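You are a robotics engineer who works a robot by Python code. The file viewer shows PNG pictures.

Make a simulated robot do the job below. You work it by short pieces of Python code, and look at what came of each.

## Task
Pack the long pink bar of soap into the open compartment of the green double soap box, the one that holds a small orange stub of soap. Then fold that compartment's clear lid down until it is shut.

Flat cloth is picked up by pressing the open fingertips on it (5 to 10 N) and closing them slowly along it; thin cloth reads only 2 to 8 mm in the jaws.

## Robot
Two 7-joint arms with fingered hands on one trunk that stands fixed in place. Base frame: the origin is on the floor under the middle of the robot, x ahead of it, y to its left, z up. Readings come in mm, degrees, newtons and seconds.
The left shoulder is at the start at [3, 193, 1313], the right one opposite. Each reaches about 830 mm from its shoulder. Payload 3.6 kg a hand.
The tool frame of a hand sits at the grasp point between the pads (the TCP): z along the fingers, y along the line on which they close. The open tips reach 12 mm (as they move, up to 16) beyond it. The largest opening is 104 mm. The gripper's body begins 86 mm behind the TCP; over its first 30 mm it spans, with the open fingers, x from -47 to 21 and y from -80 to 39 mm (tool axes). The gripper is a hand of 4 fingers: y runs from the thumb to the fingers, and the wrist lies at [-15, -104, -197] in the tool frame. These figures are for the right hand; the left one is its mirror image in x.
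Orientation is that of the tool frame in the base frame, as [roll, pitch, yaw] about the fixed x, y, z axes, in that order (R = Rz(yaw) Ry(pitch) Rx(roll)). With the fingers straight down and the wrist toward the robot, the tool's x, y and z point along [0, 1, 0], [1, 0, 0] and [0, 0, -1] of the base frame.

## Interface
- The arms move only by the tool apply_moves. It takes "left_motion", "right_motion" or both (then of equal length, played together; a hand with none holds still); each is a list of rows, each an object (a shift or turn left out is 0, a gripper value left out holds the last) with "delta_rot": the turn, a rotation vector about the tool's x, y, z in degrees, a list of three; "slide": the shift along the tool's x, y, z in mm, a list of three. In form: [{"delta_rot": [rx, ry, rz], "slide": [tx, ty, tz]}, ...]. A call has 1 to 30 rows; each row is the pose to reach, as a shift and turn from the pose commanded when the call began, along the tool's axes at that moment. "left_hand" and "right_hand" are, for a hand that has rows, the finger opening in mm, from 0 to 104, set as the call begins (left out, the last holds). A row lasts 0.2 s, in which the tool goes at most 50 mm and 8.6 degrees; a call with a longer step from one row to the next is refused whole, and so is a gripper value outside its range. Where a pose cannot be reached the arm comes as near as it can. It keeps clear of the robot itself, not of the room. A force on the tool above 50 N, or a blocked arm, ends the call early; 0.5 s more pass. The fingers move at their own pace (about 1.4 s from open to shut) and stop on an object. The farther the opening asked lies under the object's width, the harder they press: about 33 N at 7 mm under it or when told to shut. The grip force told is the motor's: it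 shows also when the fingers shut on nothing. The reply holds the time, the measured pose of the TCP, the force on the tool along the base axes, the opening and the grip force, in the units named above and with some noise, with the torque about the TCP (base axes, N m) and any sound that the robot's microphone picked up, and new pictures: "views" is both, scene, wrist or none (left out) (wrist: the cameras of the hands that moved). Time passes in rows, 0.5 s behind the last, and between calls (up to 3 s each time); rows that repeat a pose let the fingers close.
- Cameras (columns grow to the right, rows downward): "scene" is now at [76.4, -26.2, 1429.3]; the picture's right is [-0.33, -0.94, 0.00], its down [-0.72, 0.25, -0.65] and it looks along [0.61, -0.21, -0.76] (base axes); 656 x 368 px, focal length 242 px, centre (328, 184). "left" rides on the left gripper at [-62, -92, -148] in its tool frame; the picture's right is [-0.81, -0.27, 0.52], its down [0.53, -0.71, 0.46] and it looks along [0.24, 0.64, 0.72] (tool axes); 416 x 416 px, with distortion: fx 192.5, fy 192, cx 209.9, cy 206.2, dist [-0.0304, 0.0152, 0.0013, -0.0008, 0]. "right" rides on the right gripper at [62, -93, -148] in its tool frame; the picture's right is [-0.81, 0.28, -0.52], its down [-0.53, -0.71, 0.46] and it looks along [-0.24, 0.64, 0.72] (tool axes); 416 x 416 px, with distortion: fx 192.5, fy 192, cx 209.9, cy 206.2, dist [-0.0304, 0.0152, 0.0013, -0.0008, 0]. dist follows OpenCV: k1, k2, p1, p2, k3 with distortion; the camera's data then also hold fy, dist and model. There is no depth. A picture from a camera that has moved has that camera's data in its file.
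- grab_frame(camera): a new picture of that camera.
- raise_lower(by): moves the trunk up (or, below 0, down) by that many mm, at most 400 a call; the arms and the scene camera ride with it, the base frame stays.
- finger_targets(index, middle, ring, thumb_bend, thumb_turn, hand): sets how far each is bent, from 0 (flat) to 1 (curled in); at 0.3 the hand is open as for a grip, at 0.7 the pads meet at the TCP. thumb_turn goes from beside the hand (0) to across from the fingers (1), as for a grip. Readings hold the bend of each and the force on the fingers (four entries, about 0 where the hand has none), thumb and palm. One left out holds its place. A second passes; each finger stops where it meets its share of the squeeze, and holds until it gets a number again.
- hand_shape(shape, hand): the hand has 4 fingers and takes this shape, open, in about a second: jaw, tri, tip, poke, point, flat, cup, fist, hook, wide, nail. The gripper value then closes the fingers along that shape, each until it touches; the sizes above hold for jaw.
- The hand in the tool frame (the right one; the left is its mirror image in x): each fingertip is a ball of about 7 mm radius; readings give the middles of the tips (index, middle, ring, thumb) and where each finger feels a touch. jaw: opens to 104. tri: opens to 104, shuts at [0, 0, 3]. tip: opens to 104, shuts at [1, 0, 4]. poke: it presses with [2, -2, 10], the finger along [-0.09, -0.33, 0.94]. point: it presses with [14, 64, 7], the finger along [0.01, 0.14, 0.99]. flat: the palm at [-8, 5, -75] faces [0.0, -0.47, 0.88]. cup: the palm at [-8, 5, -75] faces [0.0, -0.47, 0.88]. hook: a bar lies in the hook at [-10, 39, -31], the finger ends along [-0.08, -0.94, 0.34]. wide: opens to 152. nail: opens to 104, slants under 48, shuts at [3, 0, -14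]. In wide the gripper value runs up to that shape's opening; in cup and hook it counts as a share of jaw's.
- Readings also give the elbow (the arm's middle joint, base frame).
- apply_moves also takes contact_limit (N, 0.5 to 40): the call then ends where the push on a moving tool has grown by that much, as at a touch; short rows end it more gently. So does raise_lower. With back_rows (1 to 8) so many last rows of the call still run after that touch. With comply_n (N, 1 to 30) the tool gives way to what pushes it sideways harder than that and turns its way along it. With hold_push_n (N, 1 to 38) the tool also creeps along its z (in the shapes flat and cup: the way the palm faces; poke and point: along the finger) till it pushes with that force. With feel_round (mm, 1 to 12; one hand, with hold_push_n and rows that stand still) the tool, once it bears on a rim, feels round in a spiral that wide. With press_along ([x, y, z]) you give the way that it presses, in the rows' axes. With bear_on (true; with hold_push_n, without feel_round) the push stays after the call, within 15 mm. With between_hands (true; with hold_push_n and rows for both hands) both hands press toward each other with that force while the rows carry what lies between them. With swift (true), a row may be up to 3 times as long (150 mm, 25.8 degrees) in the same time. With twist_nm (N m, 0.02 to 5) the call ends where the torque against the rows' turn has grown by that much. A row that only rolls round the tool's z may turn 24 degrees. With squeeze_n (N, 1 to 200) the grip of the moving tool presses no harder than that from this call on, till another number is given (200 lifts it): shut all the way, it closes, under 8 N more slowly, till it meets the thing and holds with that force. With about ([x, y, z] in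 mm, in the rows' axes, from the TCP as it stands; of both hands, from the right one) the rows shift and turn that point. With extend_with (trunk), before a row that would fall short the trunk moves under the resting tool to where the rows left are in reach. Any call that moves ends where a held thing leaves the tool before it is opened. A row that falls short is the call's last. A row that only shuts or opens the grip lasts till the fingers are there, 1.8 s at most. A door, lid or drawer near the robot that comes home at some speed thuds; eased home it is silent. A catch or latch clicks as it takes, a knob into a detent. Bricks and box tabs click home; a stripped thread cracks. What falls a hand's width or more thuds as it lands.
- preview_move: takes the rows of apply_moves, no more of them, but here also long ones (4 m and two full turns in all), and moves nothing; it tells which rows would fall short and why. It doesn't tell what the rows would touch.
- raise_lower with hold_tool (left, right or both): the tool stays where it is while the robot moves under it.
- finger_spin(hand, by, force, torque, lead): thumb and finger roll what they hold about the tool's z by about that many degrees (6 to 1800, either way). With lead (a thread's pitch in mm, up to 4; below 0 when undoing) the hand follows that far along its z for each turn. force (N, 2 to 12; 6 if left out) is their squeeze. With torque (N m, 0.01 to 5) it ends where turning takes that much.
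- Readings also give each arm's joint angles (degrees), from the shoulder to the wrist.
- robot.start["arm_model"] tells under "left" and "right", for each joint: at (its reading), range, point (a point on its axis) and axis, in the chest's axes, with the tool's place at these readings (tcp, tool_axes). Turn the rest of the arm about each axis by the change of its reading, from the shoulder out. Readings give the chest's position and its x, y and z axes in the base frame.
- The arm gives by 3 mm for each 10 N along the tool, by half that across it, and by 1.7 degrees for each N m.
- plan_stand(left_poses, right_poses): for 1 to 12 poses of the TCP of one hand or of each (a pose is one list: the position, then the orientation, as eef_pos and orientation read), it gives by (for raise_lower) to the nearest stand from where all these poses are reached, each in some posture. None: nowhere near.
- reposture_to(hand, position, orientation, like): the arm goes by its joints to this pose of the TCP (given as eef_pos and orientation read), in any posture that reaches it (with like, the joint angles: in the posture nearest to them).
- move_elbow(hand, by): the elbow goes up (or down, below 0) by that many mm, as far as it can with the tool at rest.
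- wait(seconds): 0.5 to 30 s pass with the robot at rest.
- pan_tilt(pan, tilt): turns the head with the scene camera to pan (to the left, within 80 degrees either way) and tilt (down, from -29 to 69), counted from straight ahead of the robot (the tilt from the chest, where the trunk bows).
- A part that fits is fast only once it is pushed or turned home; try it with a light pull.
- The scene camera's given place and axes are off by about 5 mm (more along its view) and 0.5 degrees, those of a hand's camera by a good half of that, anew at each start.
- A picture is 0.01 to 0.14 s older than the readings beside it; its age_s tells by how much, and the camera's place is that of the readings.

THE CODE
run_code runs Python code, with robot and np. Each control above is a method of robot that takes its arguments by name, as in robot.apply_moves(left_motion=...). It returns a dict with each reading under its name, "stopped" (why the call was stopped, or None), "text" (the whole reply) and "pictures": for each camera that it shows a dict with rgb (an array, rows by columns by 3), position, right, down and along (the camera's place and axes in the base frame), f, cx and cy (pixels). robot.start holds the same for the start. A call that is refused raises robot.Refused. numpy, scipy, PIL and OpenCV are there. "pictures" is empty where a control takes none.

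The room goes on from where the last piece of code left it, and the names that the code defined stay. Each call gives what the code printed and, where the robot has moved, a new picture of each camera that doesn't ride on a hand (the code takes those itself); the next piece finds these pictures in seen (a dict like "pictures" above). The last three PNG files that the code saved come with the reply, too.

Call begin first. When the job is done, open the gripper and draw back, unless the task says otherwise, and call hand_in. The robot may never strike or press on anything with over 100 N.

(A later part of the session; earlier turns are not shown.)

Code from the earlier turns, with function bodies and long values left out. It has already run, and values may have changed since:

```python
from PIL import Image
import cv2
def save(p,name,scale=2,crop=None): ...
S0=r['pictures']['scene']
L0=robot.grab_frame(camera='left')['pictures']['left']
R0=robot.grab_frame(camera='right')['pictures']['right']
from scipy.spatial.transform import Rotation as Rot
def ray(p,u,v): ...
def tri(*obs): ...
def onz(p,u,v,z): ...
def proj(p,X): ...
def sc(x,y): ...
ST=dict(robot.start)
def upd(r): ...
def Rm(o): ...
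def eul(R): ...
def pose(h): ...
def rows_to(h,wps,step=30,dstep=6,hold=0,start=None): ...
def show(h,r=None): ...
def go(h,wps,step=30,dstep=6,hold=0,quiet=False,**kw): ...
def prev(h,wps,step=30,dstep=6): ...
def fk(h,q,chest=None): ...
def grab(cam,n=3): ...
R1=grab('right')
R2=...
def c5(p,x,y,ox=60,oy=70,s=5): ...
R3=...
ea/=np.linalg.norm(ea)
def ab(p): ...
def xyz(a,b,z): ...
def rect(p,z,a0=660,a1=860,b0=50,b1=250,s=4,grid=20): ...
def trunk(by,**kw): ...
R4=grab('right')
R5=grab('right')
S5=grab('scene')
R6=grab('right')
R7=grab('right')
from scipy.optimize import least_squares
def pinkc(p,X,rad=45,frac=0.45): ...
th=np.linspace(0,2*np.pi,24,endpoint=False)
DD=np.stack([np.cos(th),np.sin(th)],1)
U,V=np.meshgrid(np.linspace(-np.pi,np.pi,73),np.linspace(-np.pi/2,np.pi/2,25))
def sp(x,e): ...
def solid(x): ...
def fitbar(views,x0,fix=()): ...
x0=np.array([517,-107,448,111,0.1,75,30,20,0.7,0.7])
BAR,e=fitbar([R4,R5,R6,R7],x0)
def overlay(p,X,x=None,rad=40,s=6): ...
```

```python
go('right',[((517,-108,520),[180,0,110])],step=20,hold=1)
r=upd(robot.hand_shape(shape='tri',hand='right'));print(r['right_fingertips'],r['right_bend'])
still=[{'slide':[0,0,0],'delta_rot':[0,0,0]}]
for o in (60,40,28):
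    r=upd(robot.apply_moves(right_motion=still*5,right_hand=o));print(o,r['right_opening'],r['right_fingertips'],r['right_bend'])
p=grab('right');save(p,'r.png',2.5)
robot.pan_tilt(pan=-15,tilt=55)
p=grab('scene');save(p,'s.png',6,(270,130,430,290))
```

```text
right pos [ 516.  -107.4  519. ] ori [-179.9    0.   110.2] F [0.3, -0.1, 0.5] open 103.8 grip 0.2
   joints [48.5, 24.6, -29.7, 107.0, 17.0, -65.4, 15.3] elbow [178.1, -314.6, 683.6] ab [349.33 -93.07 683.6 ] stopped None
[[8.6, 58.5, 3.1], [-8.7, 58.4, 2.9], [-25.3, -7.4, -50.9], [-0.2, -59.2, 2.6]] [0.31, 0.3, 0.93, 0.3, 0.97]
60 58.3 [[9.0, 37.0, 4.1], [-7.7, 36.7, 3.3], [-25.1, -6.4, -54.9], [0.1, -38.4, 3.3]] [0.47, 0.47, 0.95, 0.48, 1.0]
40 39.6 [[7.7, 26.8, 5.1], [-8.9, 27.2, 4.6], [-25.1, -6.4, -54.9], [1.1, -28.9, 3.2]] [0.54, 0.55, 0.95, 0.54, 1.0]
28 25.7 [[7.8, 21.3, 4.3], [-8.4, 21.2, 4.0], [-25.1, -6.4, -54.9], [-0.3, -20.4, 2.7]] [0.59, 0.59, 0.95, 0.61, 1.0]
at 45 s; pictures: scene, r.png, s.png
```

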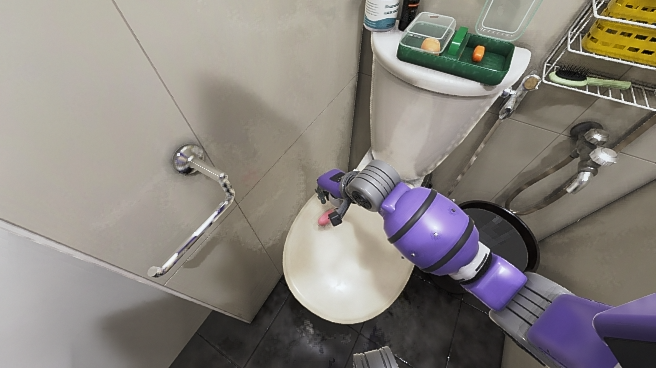

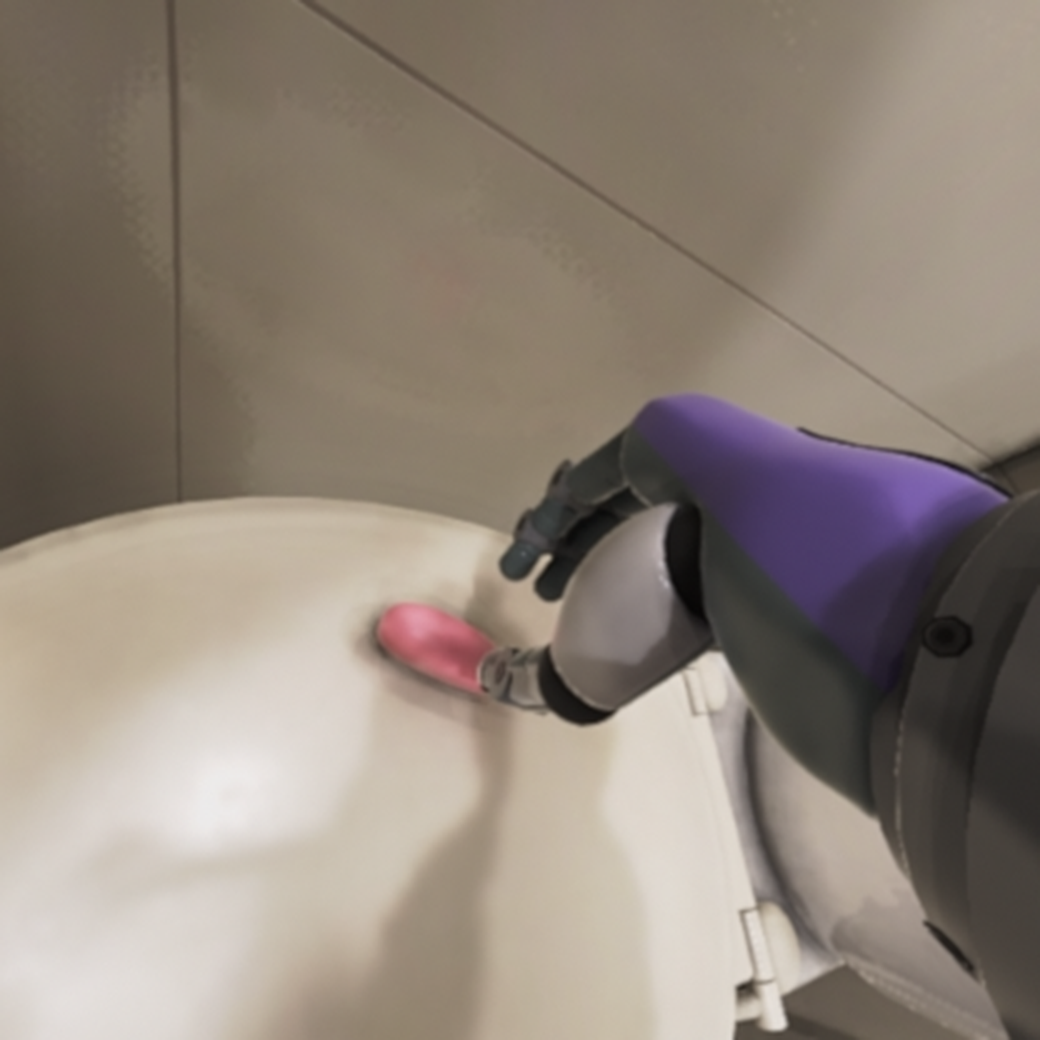

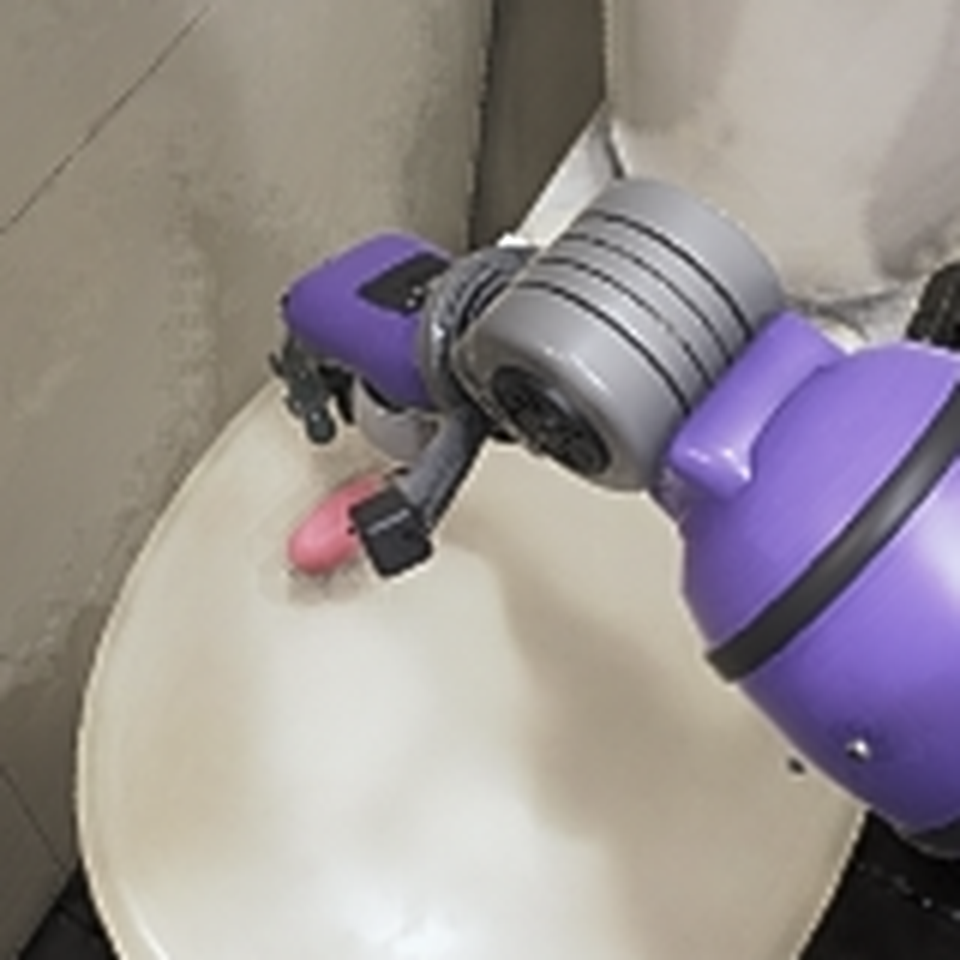

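```python
def tipsW(h='right'):
    p,R=pose(h);return np.array(ST[h+'_fingertips'])@R.T+p
def annot(p,pts,name,s=5,crop=(130,170,290,330)):
    im=np.array(Image.fromarray(p['rgb']).crop(crop).resize(((crop[2]-crop[0])*s,(crop[3]-crop[1])*s),Image.BICUBIC))
    for uv in proj(p,pts): cv2.circle(im,tuple(((uv-crop[:2]+.5)*s).astype(int).tolist()),3,(0,255,0),-1)
    if name: Image.fromarray(im).save(name)
    return im
go('right',[((516.5,-108,475),[180,0,110])],step=10,hold=3,right_hand=56)
R8=grab('right')
annot(R8,np.vstack([tipsW()[[0,1,3]],BAR[:3]]),'r.png')
```

```text
right pos [ 517.2 -108.3  474.7] ori [179.9   0.  109.7] F [-0.2, 0.6, -0.3] open 54.4 grip 0.0
   joints [47.1, 22.9, -30.6, 99.3, 15.0, -57.6, 14.3] elbow [170.7, -299.8, 678.0] ab [333.58 -87.99 678.  ] stopped None
at 47 s; pictures: scene, r.png
```

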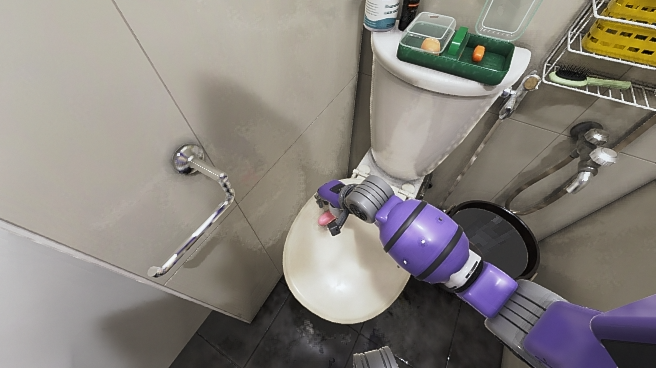

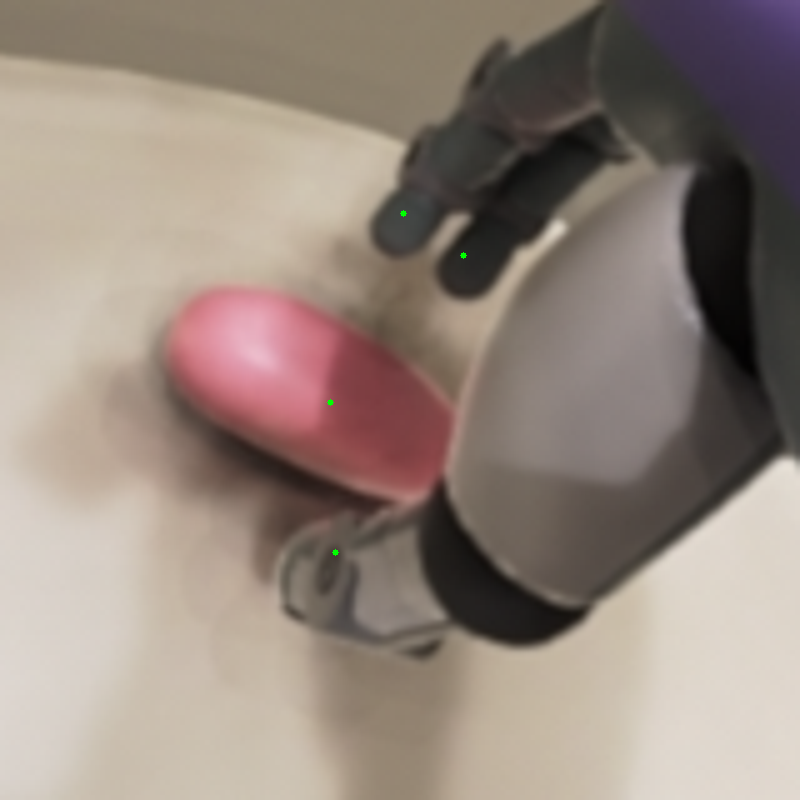

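```python
r=go('right',[((516.5,-108,452),[180,0,110]),((516.5,-108,438),[180,0,110])],step=2,contact_limit=2.5)
print(r['text'])
R9=grab('right')
annot(R9,np.vstack([tipsW()[[0,1,3]],BAR[:3]]),'r.png')
```

```text
right pos [ 517.3 -109.2  442.5] ori [-180.     0.   110.2] F [-0.1, 0.8, 0.3] open 56.0 grip 0.1
   joints [46.8, 21.7, -31.5, 93.1, 14.5, -51.7, 12.9] elbow [172.9, -292.6, 676.1] ab [329.98 -81.38 676.1 ] stopped stopped in row 19 (right hand): the force on the tool changed by as much as was asked; the commanded pose now lies on the row's line, as far along as the tool got
clock: 50.9
left_eef_pos: [157.3, 314.5, 484.9]
left_orientation: [-150.5, 17.6, 155.7]
left_contact_force: [-0.5, 0.6, 0.6]
left_wrist_torque: [0.0, 0.0, 0.01]
left_opening: 29.4
left_gripper_force: 0.0
left_shape: jaw
left_bend: [0.59, 0.58, 0.58, 0.59, 1.0]
left_finger forces: [0.0, 0.1, 0.0, 0.1, 0.1, 0.0]
left_fingertips: [[-5.3, 21.3, 4.2], [11.0, 21.5, 3.7], [27.2, 23.3, -0.1], [-1.0, -23.0, 2.5]]
left_joint angles: [-37.3, 34.3, 17.9, 127.5, -153.8, 35.1, -99.3]
left_elbow: [-132.3, 374.9, 882.4]
right_eef_pos: [517.3, -109.2, 442.5]
right_orientation: [-180.0, 0.0, 110.2]
right_contact_force: [-0.1, 0.8, 0.3]
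right_wrist_torque: [-0.01, 0.0, -0.03]
right_opening: 56.0
right_gripper_force: 0.1
right_shape: tri
right_bend: [0.48, 0.49, 0.95, 0.48, 1.0]
right_finger forces: [0.0, 0.1, 0.0, 0.0, 0.2, 0.0]
right_fingertips: [[8.1, 35.0, 4.0], [-8.1, 34.1, 3.9], [-25.1, -6.4, -54.9], [-0.4, -36.0, 3.2]]
right_joint angles: [46.8, 21.7, -31.5, 93.1, 14.5, -51.7, 12.9]
right_elbow: [172.9, -292.6, 676.1]
right joints allow a turn about the tool's z of: [160.0, -130.0]
trunk travel left (down, up): [-197.0, 339.0]
chest position: [94.3, -0.9, 981.1]
chest axes: [[0.7701, 0.0, -0.6379], [0.0, 1.0, 0.0], [0.6379, 0.0, 0.7701]]
head pan, tilt: [-15.1, 55.0]
stopped in row 19 (right hand): the force on the tool changed by as much as was asked; the commanded pose now lies on the row's line, as far along as the tool got
at 51 s; pictures: scene, r.png
```

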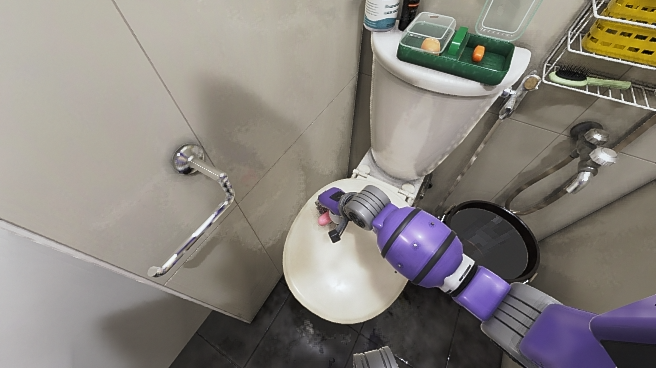

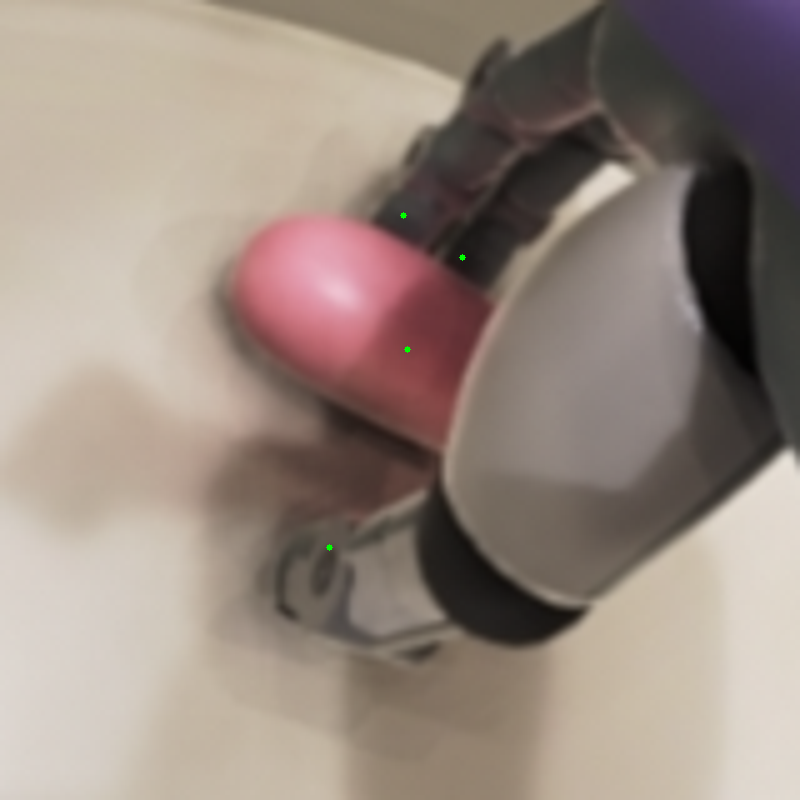

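```python
go('right',[((516,-104,445.5),[180,0,110])],step=2,hold=2)
r=upd(robot.apply_moves(right_motion=still*10,right_hand=0,squeeze_n=6))
def fing(h='right'):
    print({k:v for k,v in ST.items() if k.startswith(h) and any(s in k for s in('finger','touch','bend','opening','gripper'))})
show('right');fing();print(r['text'][-600:])
p=grab('right')
annot(p,tipsW()[[0,1,3]],'r.png');
```

```text
right pos [ 515.8 -103.   446.6] ori [-180.     0.   110.2] F [-0.1, 1.2, 0.5] open 56.5 grip 0.0
   joints [46.7, 21.1, -31.6, 93.7, 13.7, -52.5, 13.4] elbow [170.6, -291.4, 677.9] ab [327.51 -82.18 677.9 ] stopped None
right pos [ 515.8 -103.2  446.5] ori [-180.     0.   110.2] F [-0.4, 0.8, -0.6] open 17.2 grip 5.7
   joints [46.7, 21.2, -31.6, 93.7, 13.7, -52.5, 13.4] elbow [170.6, -291.4, 677.9] ab [327.51 -82.18 677.9 ] stopped None
{'right_opening': 17.2, 'right_gripper_force': 5.7, 'right_bend': [0.64, 0.64, 1.0, 0.61, 1.0], 'right_finger forces': [3.9, 3.0, 0.0, 0.0, 6.8, 0.0], 'right_fingertips': [[9.3, 13.9, 4.2], [-9.1, 14.5, 4.6], [-25.3, -3.6, -65.1], [-0.2, -19.9, 3.2]], 'right_touch': [[8.3, 8.7, 4.4], [-8.0, 9.4, 3.7], None, [0.1, -14.9, 3.2]]}
4, 0.64, 1.0, 0.61, 1.0]
right_finger forces: [3.9, 3.0, 0.0, 0.0, 6.8, 0.0]
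right_fingertips: [[9.3, 13.9, 4.2], [-9.1, 14.5, 4.6], [-25.3, -3.6, -65.1], [-0.2, -19.9, 3.2]]
right_touch: [[8.3, 8.7, 4.4], [-8.0, 9.4, 3.7], -, [0.1, -14.9, 3.2]]
right_joint angles: [46.7, 21.2, -31.6, 93.7, 13.7, -52.5, 13.4]
right_elbow: [170.6, -291.4, 677.9]
right joints allow a turn about the tool's z of: [160.0, -130.0]
trunk travel left (down, up): [-197.0, 339.0]
chest position: [94.3, -0.9, 981.1]
chest axes: [[0.7701, 0.0, -0.6379], [0.0, 1.0, 0.0], [0.6379, 0.0, 0.7701]]
head pan, tilt: [-15.1, 55.0]
at 56 s; pictures: scene, r.png
```

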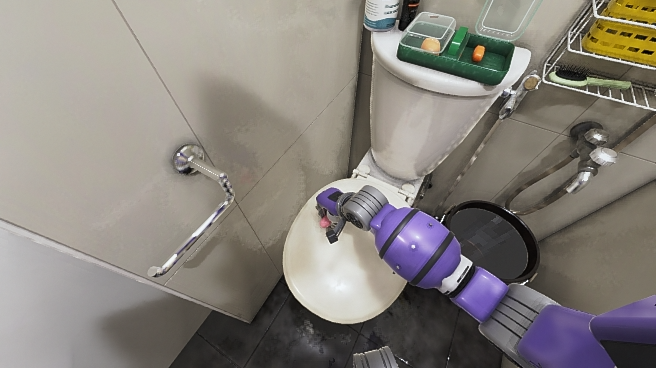

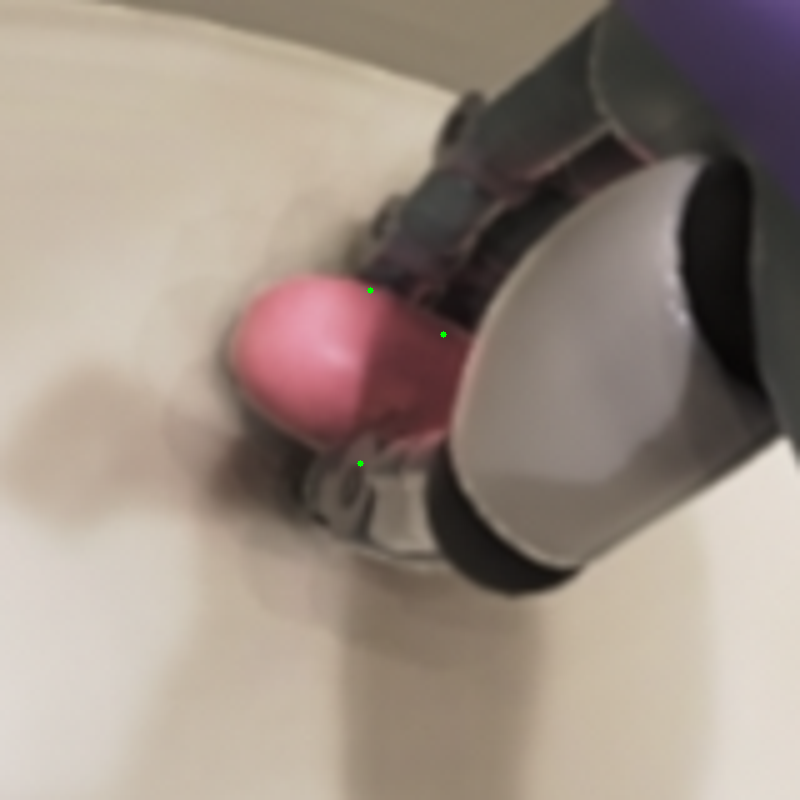

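```python
go('right',[((515.8,-103.2,486),None)],step=5,hold=3);fing()
R10=grab('right')
annot(R10,tipsW()[[0,1,3]],'r.png');
Lp=grab('left');save(Lp,'l.png',2)
```

```text
right pos [ 515.4 -103.7  484.6] ori [-180.     0.   110.2] F [-0.2, 0.1, -0.5] open 17.2 grip 5.6
   joints [47.1, 22.9, -30.4, 101.6, 15.1, -59.8, 14.2] elbow [172.8, -299.2, 679.4] ab [334.62 -86.07 679.4 ] stopped None
{'right_opening': 17.2, 'right_gripper_force': 5.6, 'right_bend': [0.64, 0.64, 1.0, 0.61, 1.0], 'right_finger forces': [4.0, 2.9, 0.1, 0.0, 6.8, 0.0], 'right_fingertips': [[9.3, 13.9, 4.2], [-9.1, 14.5, 4.6], [-25.3, -3.6, -65.1], [-0.2, -19.9, 3.2]], 'right_touch': [[7.7, 9.0, 4.1], [-8.7, 10.9, 4.4], None, [-0.2, -15.1, 2.9]]}
at 58 s; pictures: scene, r.png, l.png
```

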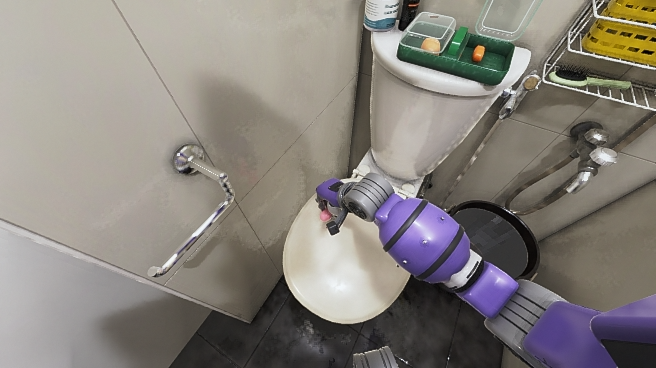

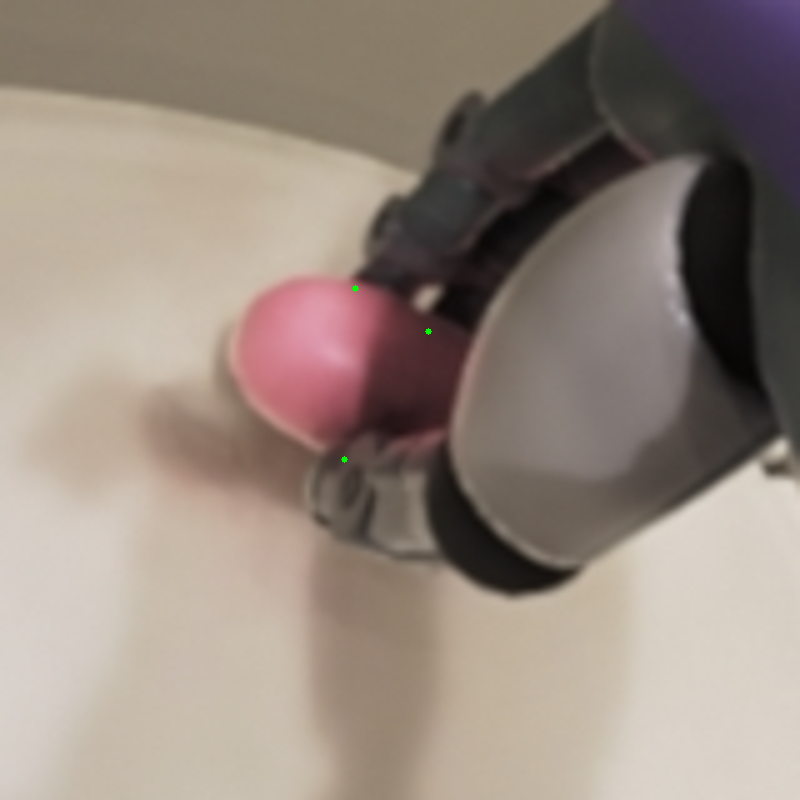

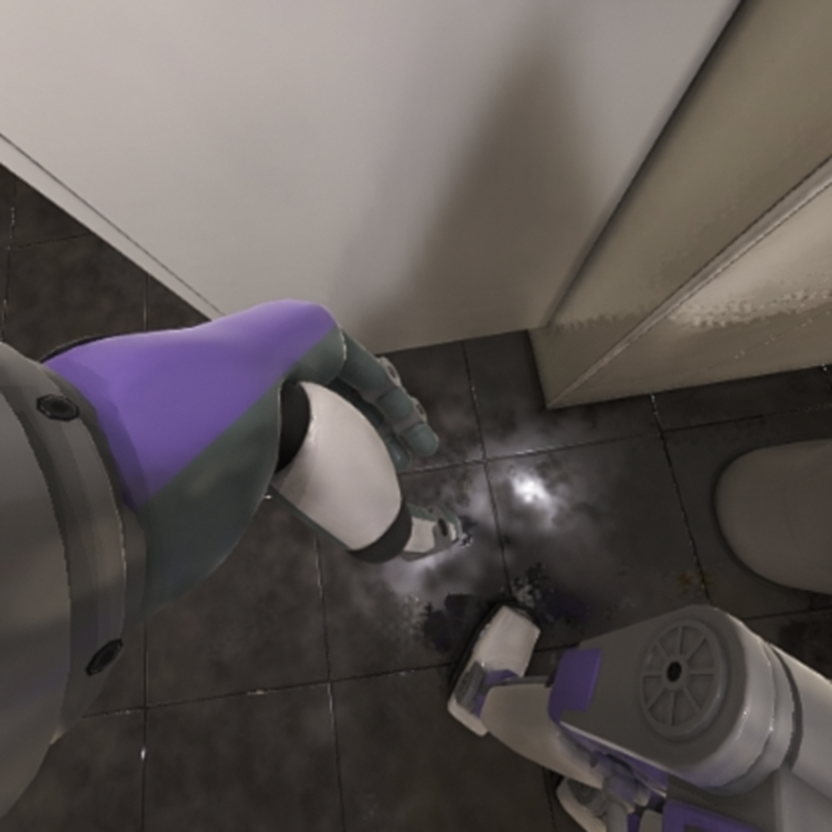

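```python
go('right',[((505,-130,560),None),((490,-180,680),[180,0,120])],step=15)
trunk(70);fing()
YB=np.degrees(np.arctan2(-ea[1],-ea[0]));print(YB)
def Rbox(dyaw=0,tilt=0,lean=0):
    # tilt>0: top of hand toward tool +y ; lean>0: top of the hand toward the room
    return Rm([180,0,YB+dyaw])@Rot.from_euler('x',tilt,degrees=True).as_matrix()@Rot.from_euler('y',-lean,degrees=True).as_matrix()
print(ab(Rbox(0,20,0)@[0,0,-100]),ab(Rbox(0,0,20)@[0,0,-100]))
for tl in (0,20):
  print(prev('right',[(xyz(520,180,880),Rbox(-5,tl)),(xyz(720,108,880),Rbox(-12,tl)),(xyz(720,108,800),Rbox(-12,tl))]))
robot.pan_tilt(pan=-35,tilt=25);
```

```text
right pos [ 489.  -180.5  680.2] ori [-180.    -0.1  119.8] F [-0.2, 0.3, 0.4] open 17.0 grip 6.1
   joints [54.3, 41.6, -14.4, 128.4, 46.6, -84.6, 9.4] elbow [195.7, -393.3, 744.5] ab [ 417.85 -135.59  744.5 ] stopped None
chest [76.6, 0.5, 1049.2] pitch 36.0 [-267.0, 269.0] None
left pos [157.4 313.7 554.3] ori [-150.5   17.4  155.9] F [0.2, -0.2, -0.6] open 29.4 grip 0.1
   joints [-37.6, 34.7, 17.8, 127.6, -153.0, 38.5, -99.4] elbow [-140.3, 376.9, 939.1] ab [-367.35  163.67  939.1 ] stopped None
right pos [ 489.8 -180.2  749.4] ori [-180.    -0.1  119.8] F [0.6, -0.7, -0.8] open 17.0 grip 6.7
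   joints [55.7, 45.5, -20.7, 124.8, 48.5, -80.0, 11.9] elbow [194.6, -410.3, 833.4] ab [ 429.22 -148.28  833.4 ] stopped None
{'right_opening': 17.0, 'right_gripper_force': 6.7, 'right_bend': [0.65, 0.64, 1.0, 0.61, 1.0], 'right_finger forces': [3.9, 2.7, 0.0, 0.0, 6.7, 0.1], 'right_fingertips': [[9.9, 12.8, 3.8], [-8.2, 14.7, 3.9], [-25.3, -3.6, -65.1], [1.1, -21.2, 2.8]], 'right_touch': [[9.4, 7.7, 4.7], [-7.5, 10.6, 4.3], None, [0.6, -14.5, 3.5]]}
134.43273359014208
[-0.   34.2  93.97] [-34.2   -0.    93.97]
every row is in reach
right fingertips at the last pose, as now bent (base frame): [[586.0, -423.0, 797.0], [597.0, -437.0, 797.0], [590.0, -462.0, 867.0], [562.0, -449.0, 798.0]]
every row is in reach
right fingertips at the last pose, as now bent (base frame): [[584.0, -424.0, 793.0], [596.0, -438.0, 792.0], [610.0, -450.0, 864.0], [562.0, -449.0, 805.0]]
at 64 s; pictures: scene
```

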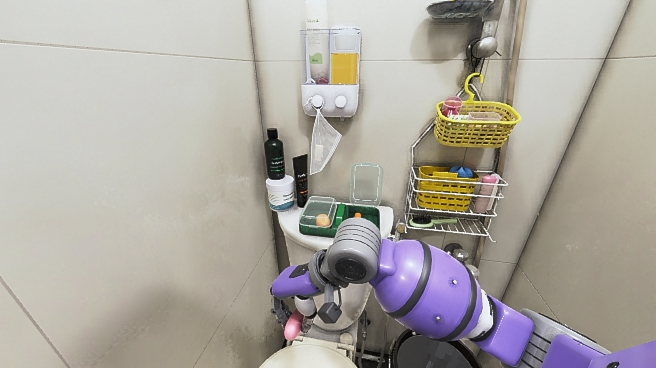

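```python
S6=grab('scene')
go('right',[(xyz(480,225,820),Rbox(-12)),(xyz(520,200,900),Rbox(-12))],step=15,hold=2);fing()
S7=grab('scene');u,v=proj(S7,pose('right')[0])[0];print(u,v)
cr=(int(u-50),int(v-80),int(u+90),int(v+30))
annot(S7,tipsW()[[0,1,3]],'s.png',8,cr)
p=grab('right');save(p,'r.png',2.5)
for k,a,b in (('basket L',(436,104),(472,86)),('basket R',(520,116),(545,98)),('rack FL',(406,226),(427,168)),('rack FR',(496,241),(484,195))):
    X,e=tri((S6,*a),(S0,*b));print(k,ab(X),e)
```

```text
right pos [ 508.  -229.2  899.3] ori [179.9  -0.1 122.4] F [0.3, -0.3, -0.4] open 17.0 grip 6.5
   joints [78.4, 49.9, -13.8, 118.6, 70.1, -96.6, 8.1] elbow [252.1, -428.3, 905.0] ab [ 482.33 -119.82  905.  ] stopped None
{'right_opening': 17.0, 'right_gripper_force': 6.5, 'right_bend': [0.65, 0.64, 1.0, 0.61, 1.0], 'right_finger forces': [3.9, 2.7, 0.0, 0.0, 6.6, 0.1], 'right_fingertips': [[9.9, 12.8, 3.8], [-8.2, 14.7, 3.9], [-25.3, -3.6, -65.1], [1.1, -21.2, 2.8]], 'right_touch': [[8.6, 8.7, 3.4], [-7.6, 10.3, 4.0], None, [0.5, -15.0, 3.7]]}
310.9852871556316 244.9981486195041
basket L [ 784.6   -28.16 1115.42] [2.91 2.91]
basket R [ 833.42 -216.32 1093.7 ] [9.37 9.37]
rack FL [843.57 -15.13 746.09] [0.1 0.1]
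rack FR [ 720.25 -200.54  815.02] [3.64 3.64]
at 67 s; pictures: scene, s.png, r.png
```

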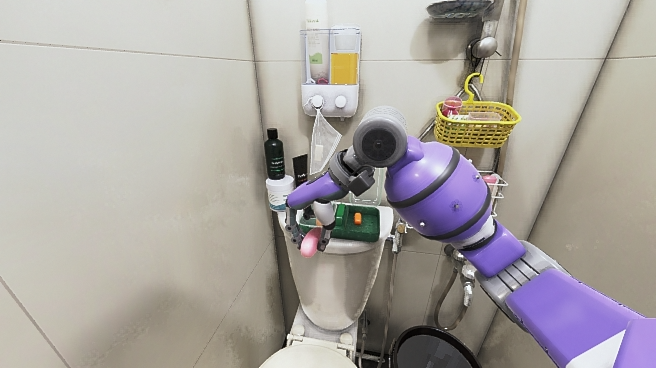

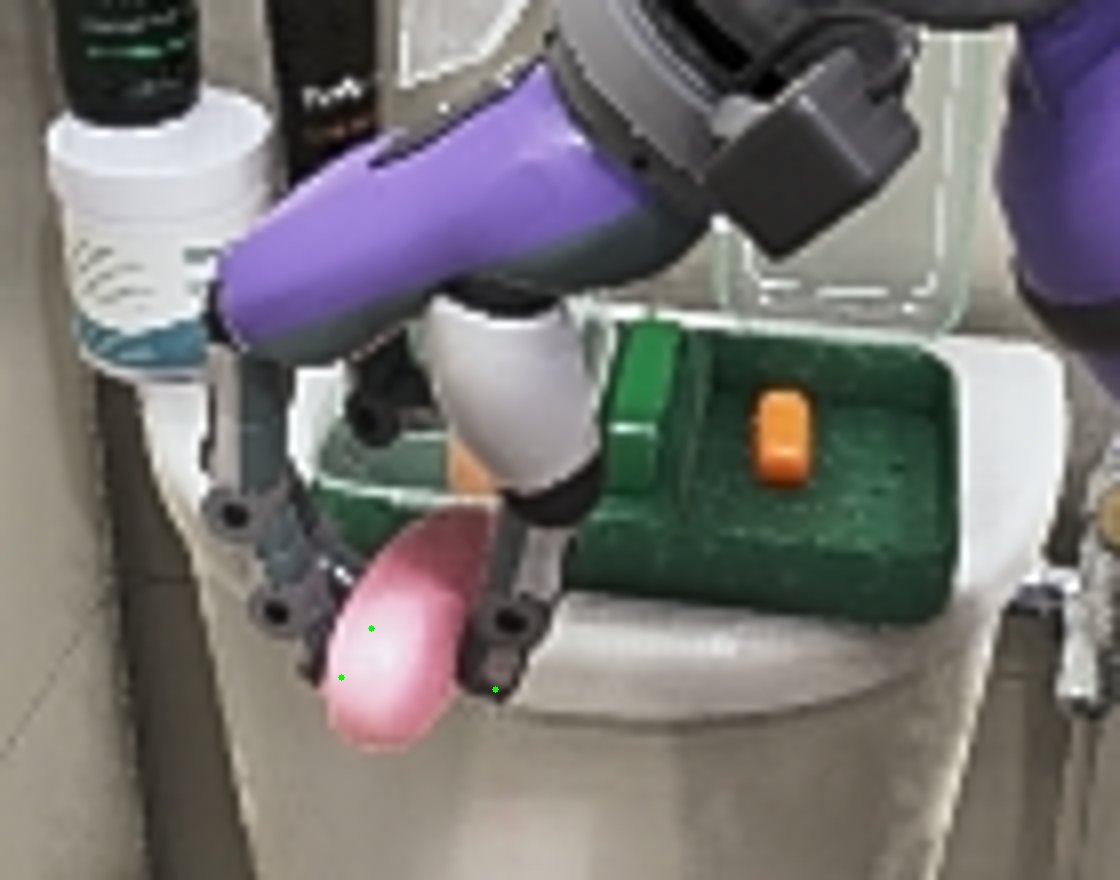

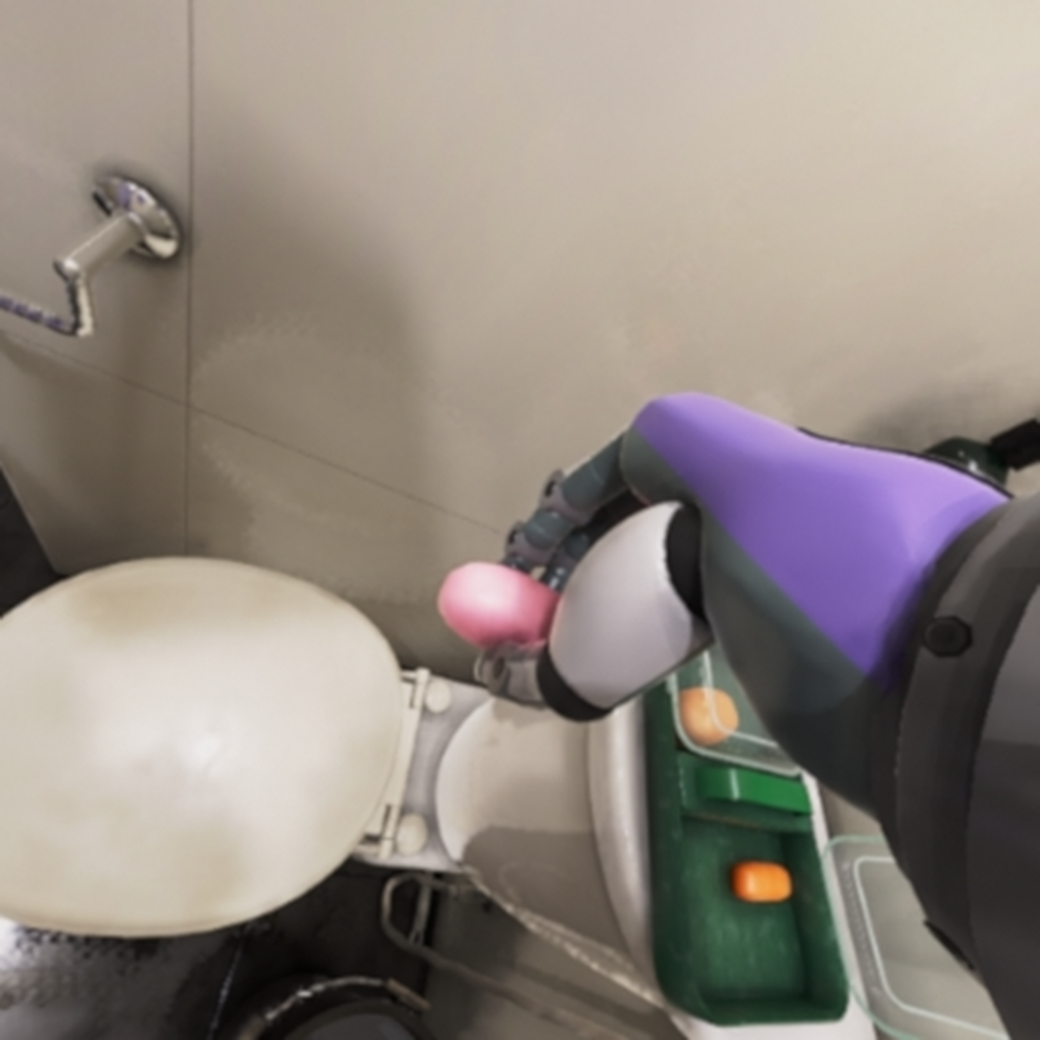

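```python
R11=p
def orangec(p,X,rad=22):
    u,v=proj(p,X)[0];x0,y0=int(max(0,u-rad)),int(max(0,v-rad))
    im=p['rgb'][y0:y0+2*rad,x0:x0+2*rad].astype(np.float32)
    d=cv2.resize((im[...,0]-im[...,1]*0.9),None,fx=6,fy=6,interpolation=cv2.INTER_CUBIC)
    m=(d>35).astype(np.uint8)
    cs,_=cv2.findContours(m,cv2.RETR_EXTERNAL,cv2.CHAIN_APPROX_NONE);c=max(cs,key=cv2.contourArea)[:,0]
    return (c+.5)/6-.5+[x0,y0]
def fit2(views,cs,x0,fix=()):
    sup=[(c@DD.T).max(0) for c in cs]
    fr=[i for i in range(10) if i not in fix]
    def f(y):
        x=x0.copy();x[fr]=y;P=solid(x)
        return np.concatenate([(proj(p,P)@DD.T).max(0)-s for p,s in zip(views,sup)])
    s=least_squares(f,x0[fr],diff_step=1e-4);x=x0.copy();x[fr]=s.x
    return x,np.sqrt((s.fun.reshape(len(views),-1)**2).mean(1))
x0=np.array([631,-457,796,134,0.,42,20,18,0.5,0.5])
V_=[R1,R2,R3,R11]
STUB,e=fit2(V_,[orangec(q,x0[:3]) for q in V_],x0,fix=(4,8,9));print(STUB,ab(STUB[:3]),e)
P=np.array([ab(q) for q in solid(STUB)]);print(P.min(0),P.max(0))
Image.fromarray(np.vstack([np.hstack([rect(q,z,a1=840,b1=200,s=2.6) for q in (R2,R3,R11,S7)]) for z in (814,786)])).save('rect.png')
```

```text
[ 623.05 -454.99  805.97  139.28    0.     45.24   19.99   14.1     0.5     0.5 ] [761.08 126.38 805.97] [0.79 1.54 0.83 1.09]
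[738.33 115.61 798.92] [783.82 137.16 813.03]
at 67 s; pictures: rect.png
```

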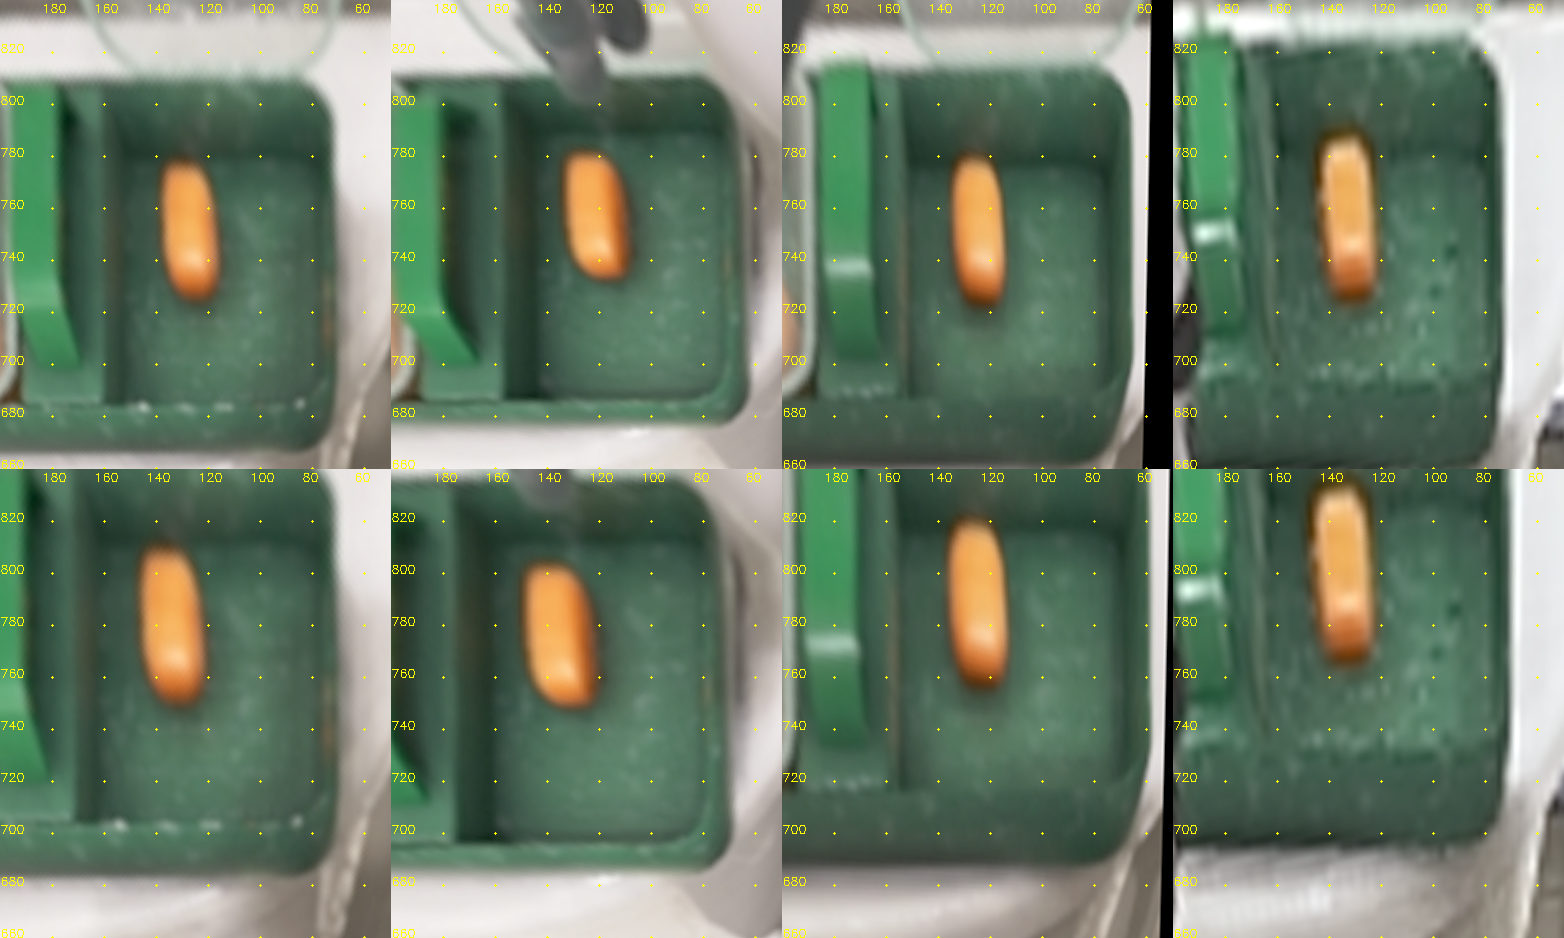

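```python
RP=Rbox(-10,8)
go('right',[(xyz(620,130,875),RP)],step=15)
go('right',[(xyz(715,107,860),RP)],step=8,hold=3,contact_limit=4);fing()
S8=grab('scene');u,v=proj(S8,pose('right')[0])[0]
cr=(int(u-45),int(v-50),int(u+45),int(v+40))
annot(S8,tipsW()[[0,1,3]],'s.png',10,cr)
R12=grab('right');save(R12,'r.png',2.5)
```

```text
right pos [ 526.  -355.6  876.8] ori [-172.1    0.3  124.3] F [1.1, 0.3, -0.6] open 15.4 grip 5.3
   joints [78.8, 57.1, -12.3, 97.9, 75.0, -97.7, -14.6] elbow [230.6, -451.4, 928.9] ab [ 483.77 -151.35  928.9 ] stopped None
right pos [ 576.6 -432.4  859.7] ori [-171.8   -0.1  124.2] F [0.1, 0.0, -0.5] open 17.2 grip 5.4
   joints [89.7, 53.4, -17.3, 71.3, 70.6, -95.8, -34.5] elbow [262.4, -441.0, 946.2] ab [ 498.6  -121.36  946.2 ] stopped None
{'right_opening': 17.2, 'right_gripper_force': 5.4, 'right_bend': [0.64, 0.64, 1.0, 0.61, 1.0], 'right_finger forces': [3.8, 2.8, 0.0, 0.0, 6.4, 0.0], 'right_fingertips': [[8.8, 13.5, 5.3], [-8.7, 14.7, 4.1], [-25.3, -3.6, -65.1], [-0.1, -19.4, 3.5]], 'right_touch': [[8.1, 9.6, 5.5], [-8.7, 9.9, 4.4], None, [-0.2, -15.1, 3.2]]}
at 74 s; pictures: scene, s.png, r.png
```

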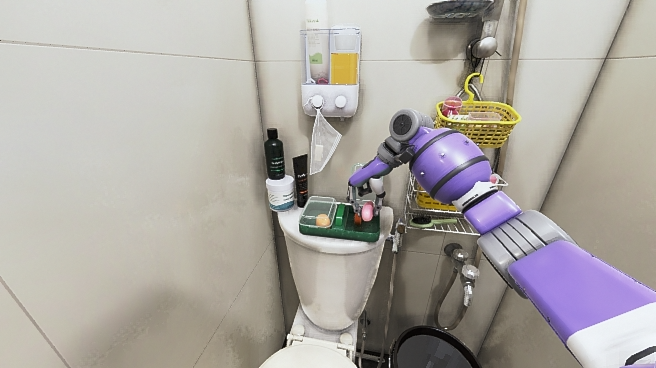

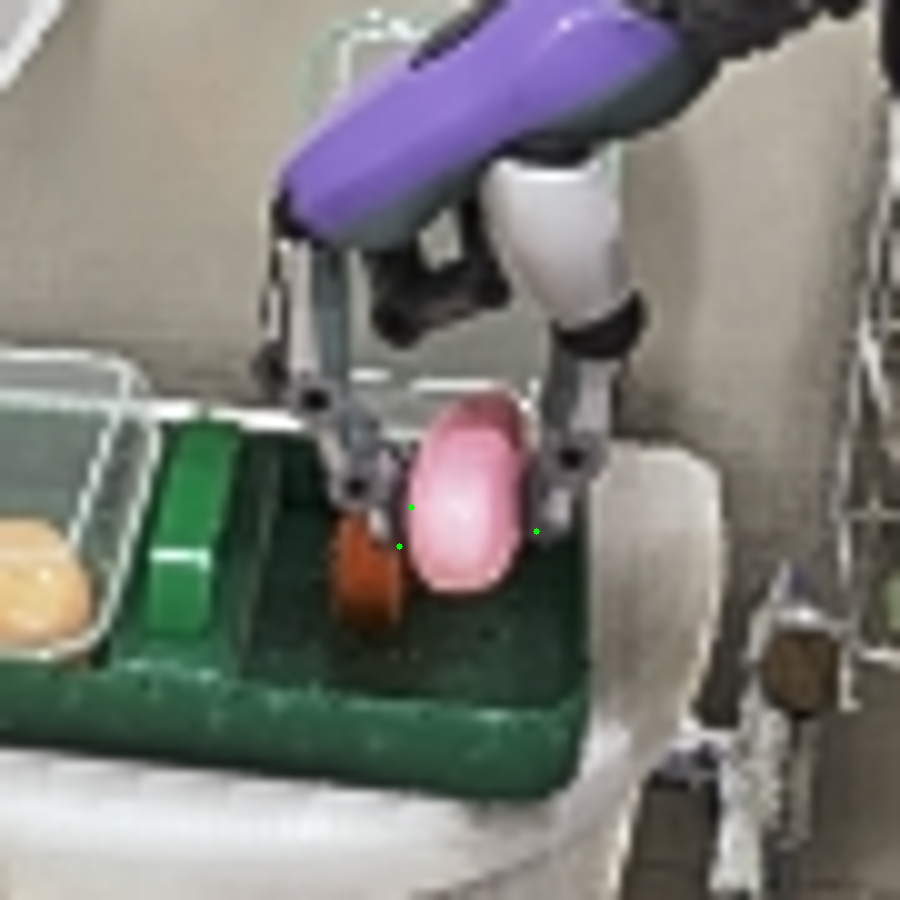

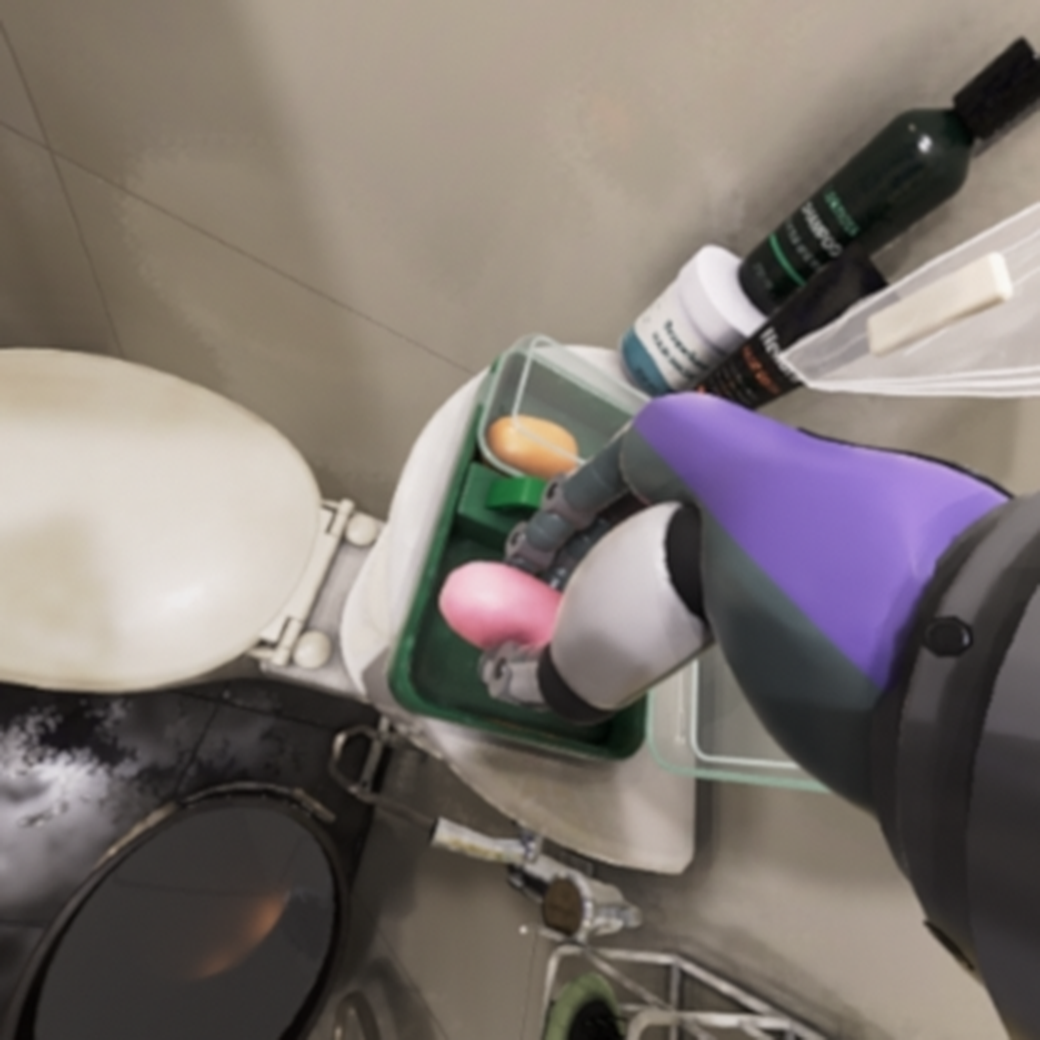

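```python
def toolcam():
    return {'position':np.array([62,-93,-148.]),'right':np.array([-0.81,0.28,-0.52]),'down':np.array([-0.53,-0.71,0.46]),'along':np.array([-0.24,0.64,0.72]),'f':192.5,'fy':192.,'cx':209.9,'cy':206.2,'dist':R12['dist']}
# precise tool-frame camera axes from the readings
p_,R_=pose('right');TC=toolcam()
for k in('right','down','along'): TC[k]=R_.T@R12[k]
print(R_.T@(R12['position']-p_),TC['right'],TC['down'])
TC['rgb']=R12['rgb']
c=pinkc(TC,[0,0,0],rad=40);sup=(c@DD.T).max(0)
idx=[i for i in range(24) if 150<=np.degrees(th[i])<=290]
for H in(24,28,32):
    def f(y):
        x=np.array([y[0],-2.5,y[1],0,0,72,26,H,0.8,0.8]);return ((proj(TC,solid(x))@DD.T).max(0)-sup)[idx]
    s=least_squares(f,[-4,0]);print(H,s.x,np.abs(s.fun).max())
Image.fromarray(np.hstack([rect(R12,z,a1=840,b1=200,b0=40,s=3) for z in (820,814,792)])).save('rect.png')
print(ab(p_))
```

```text
[  62.03  -94.81 -149.4 ] [-0.81  0.28 -0.52] [-0.53 -0.71  0.45]
24 [-6.63  6.16] 3.918669555500827
28 [-6.82  6.28] 3.5514905512761175
32 [-7.03  6.46] 3.1112788473965622
[712.43 109.02 859.7 ]
at 74 s; pictures: rect.png
```

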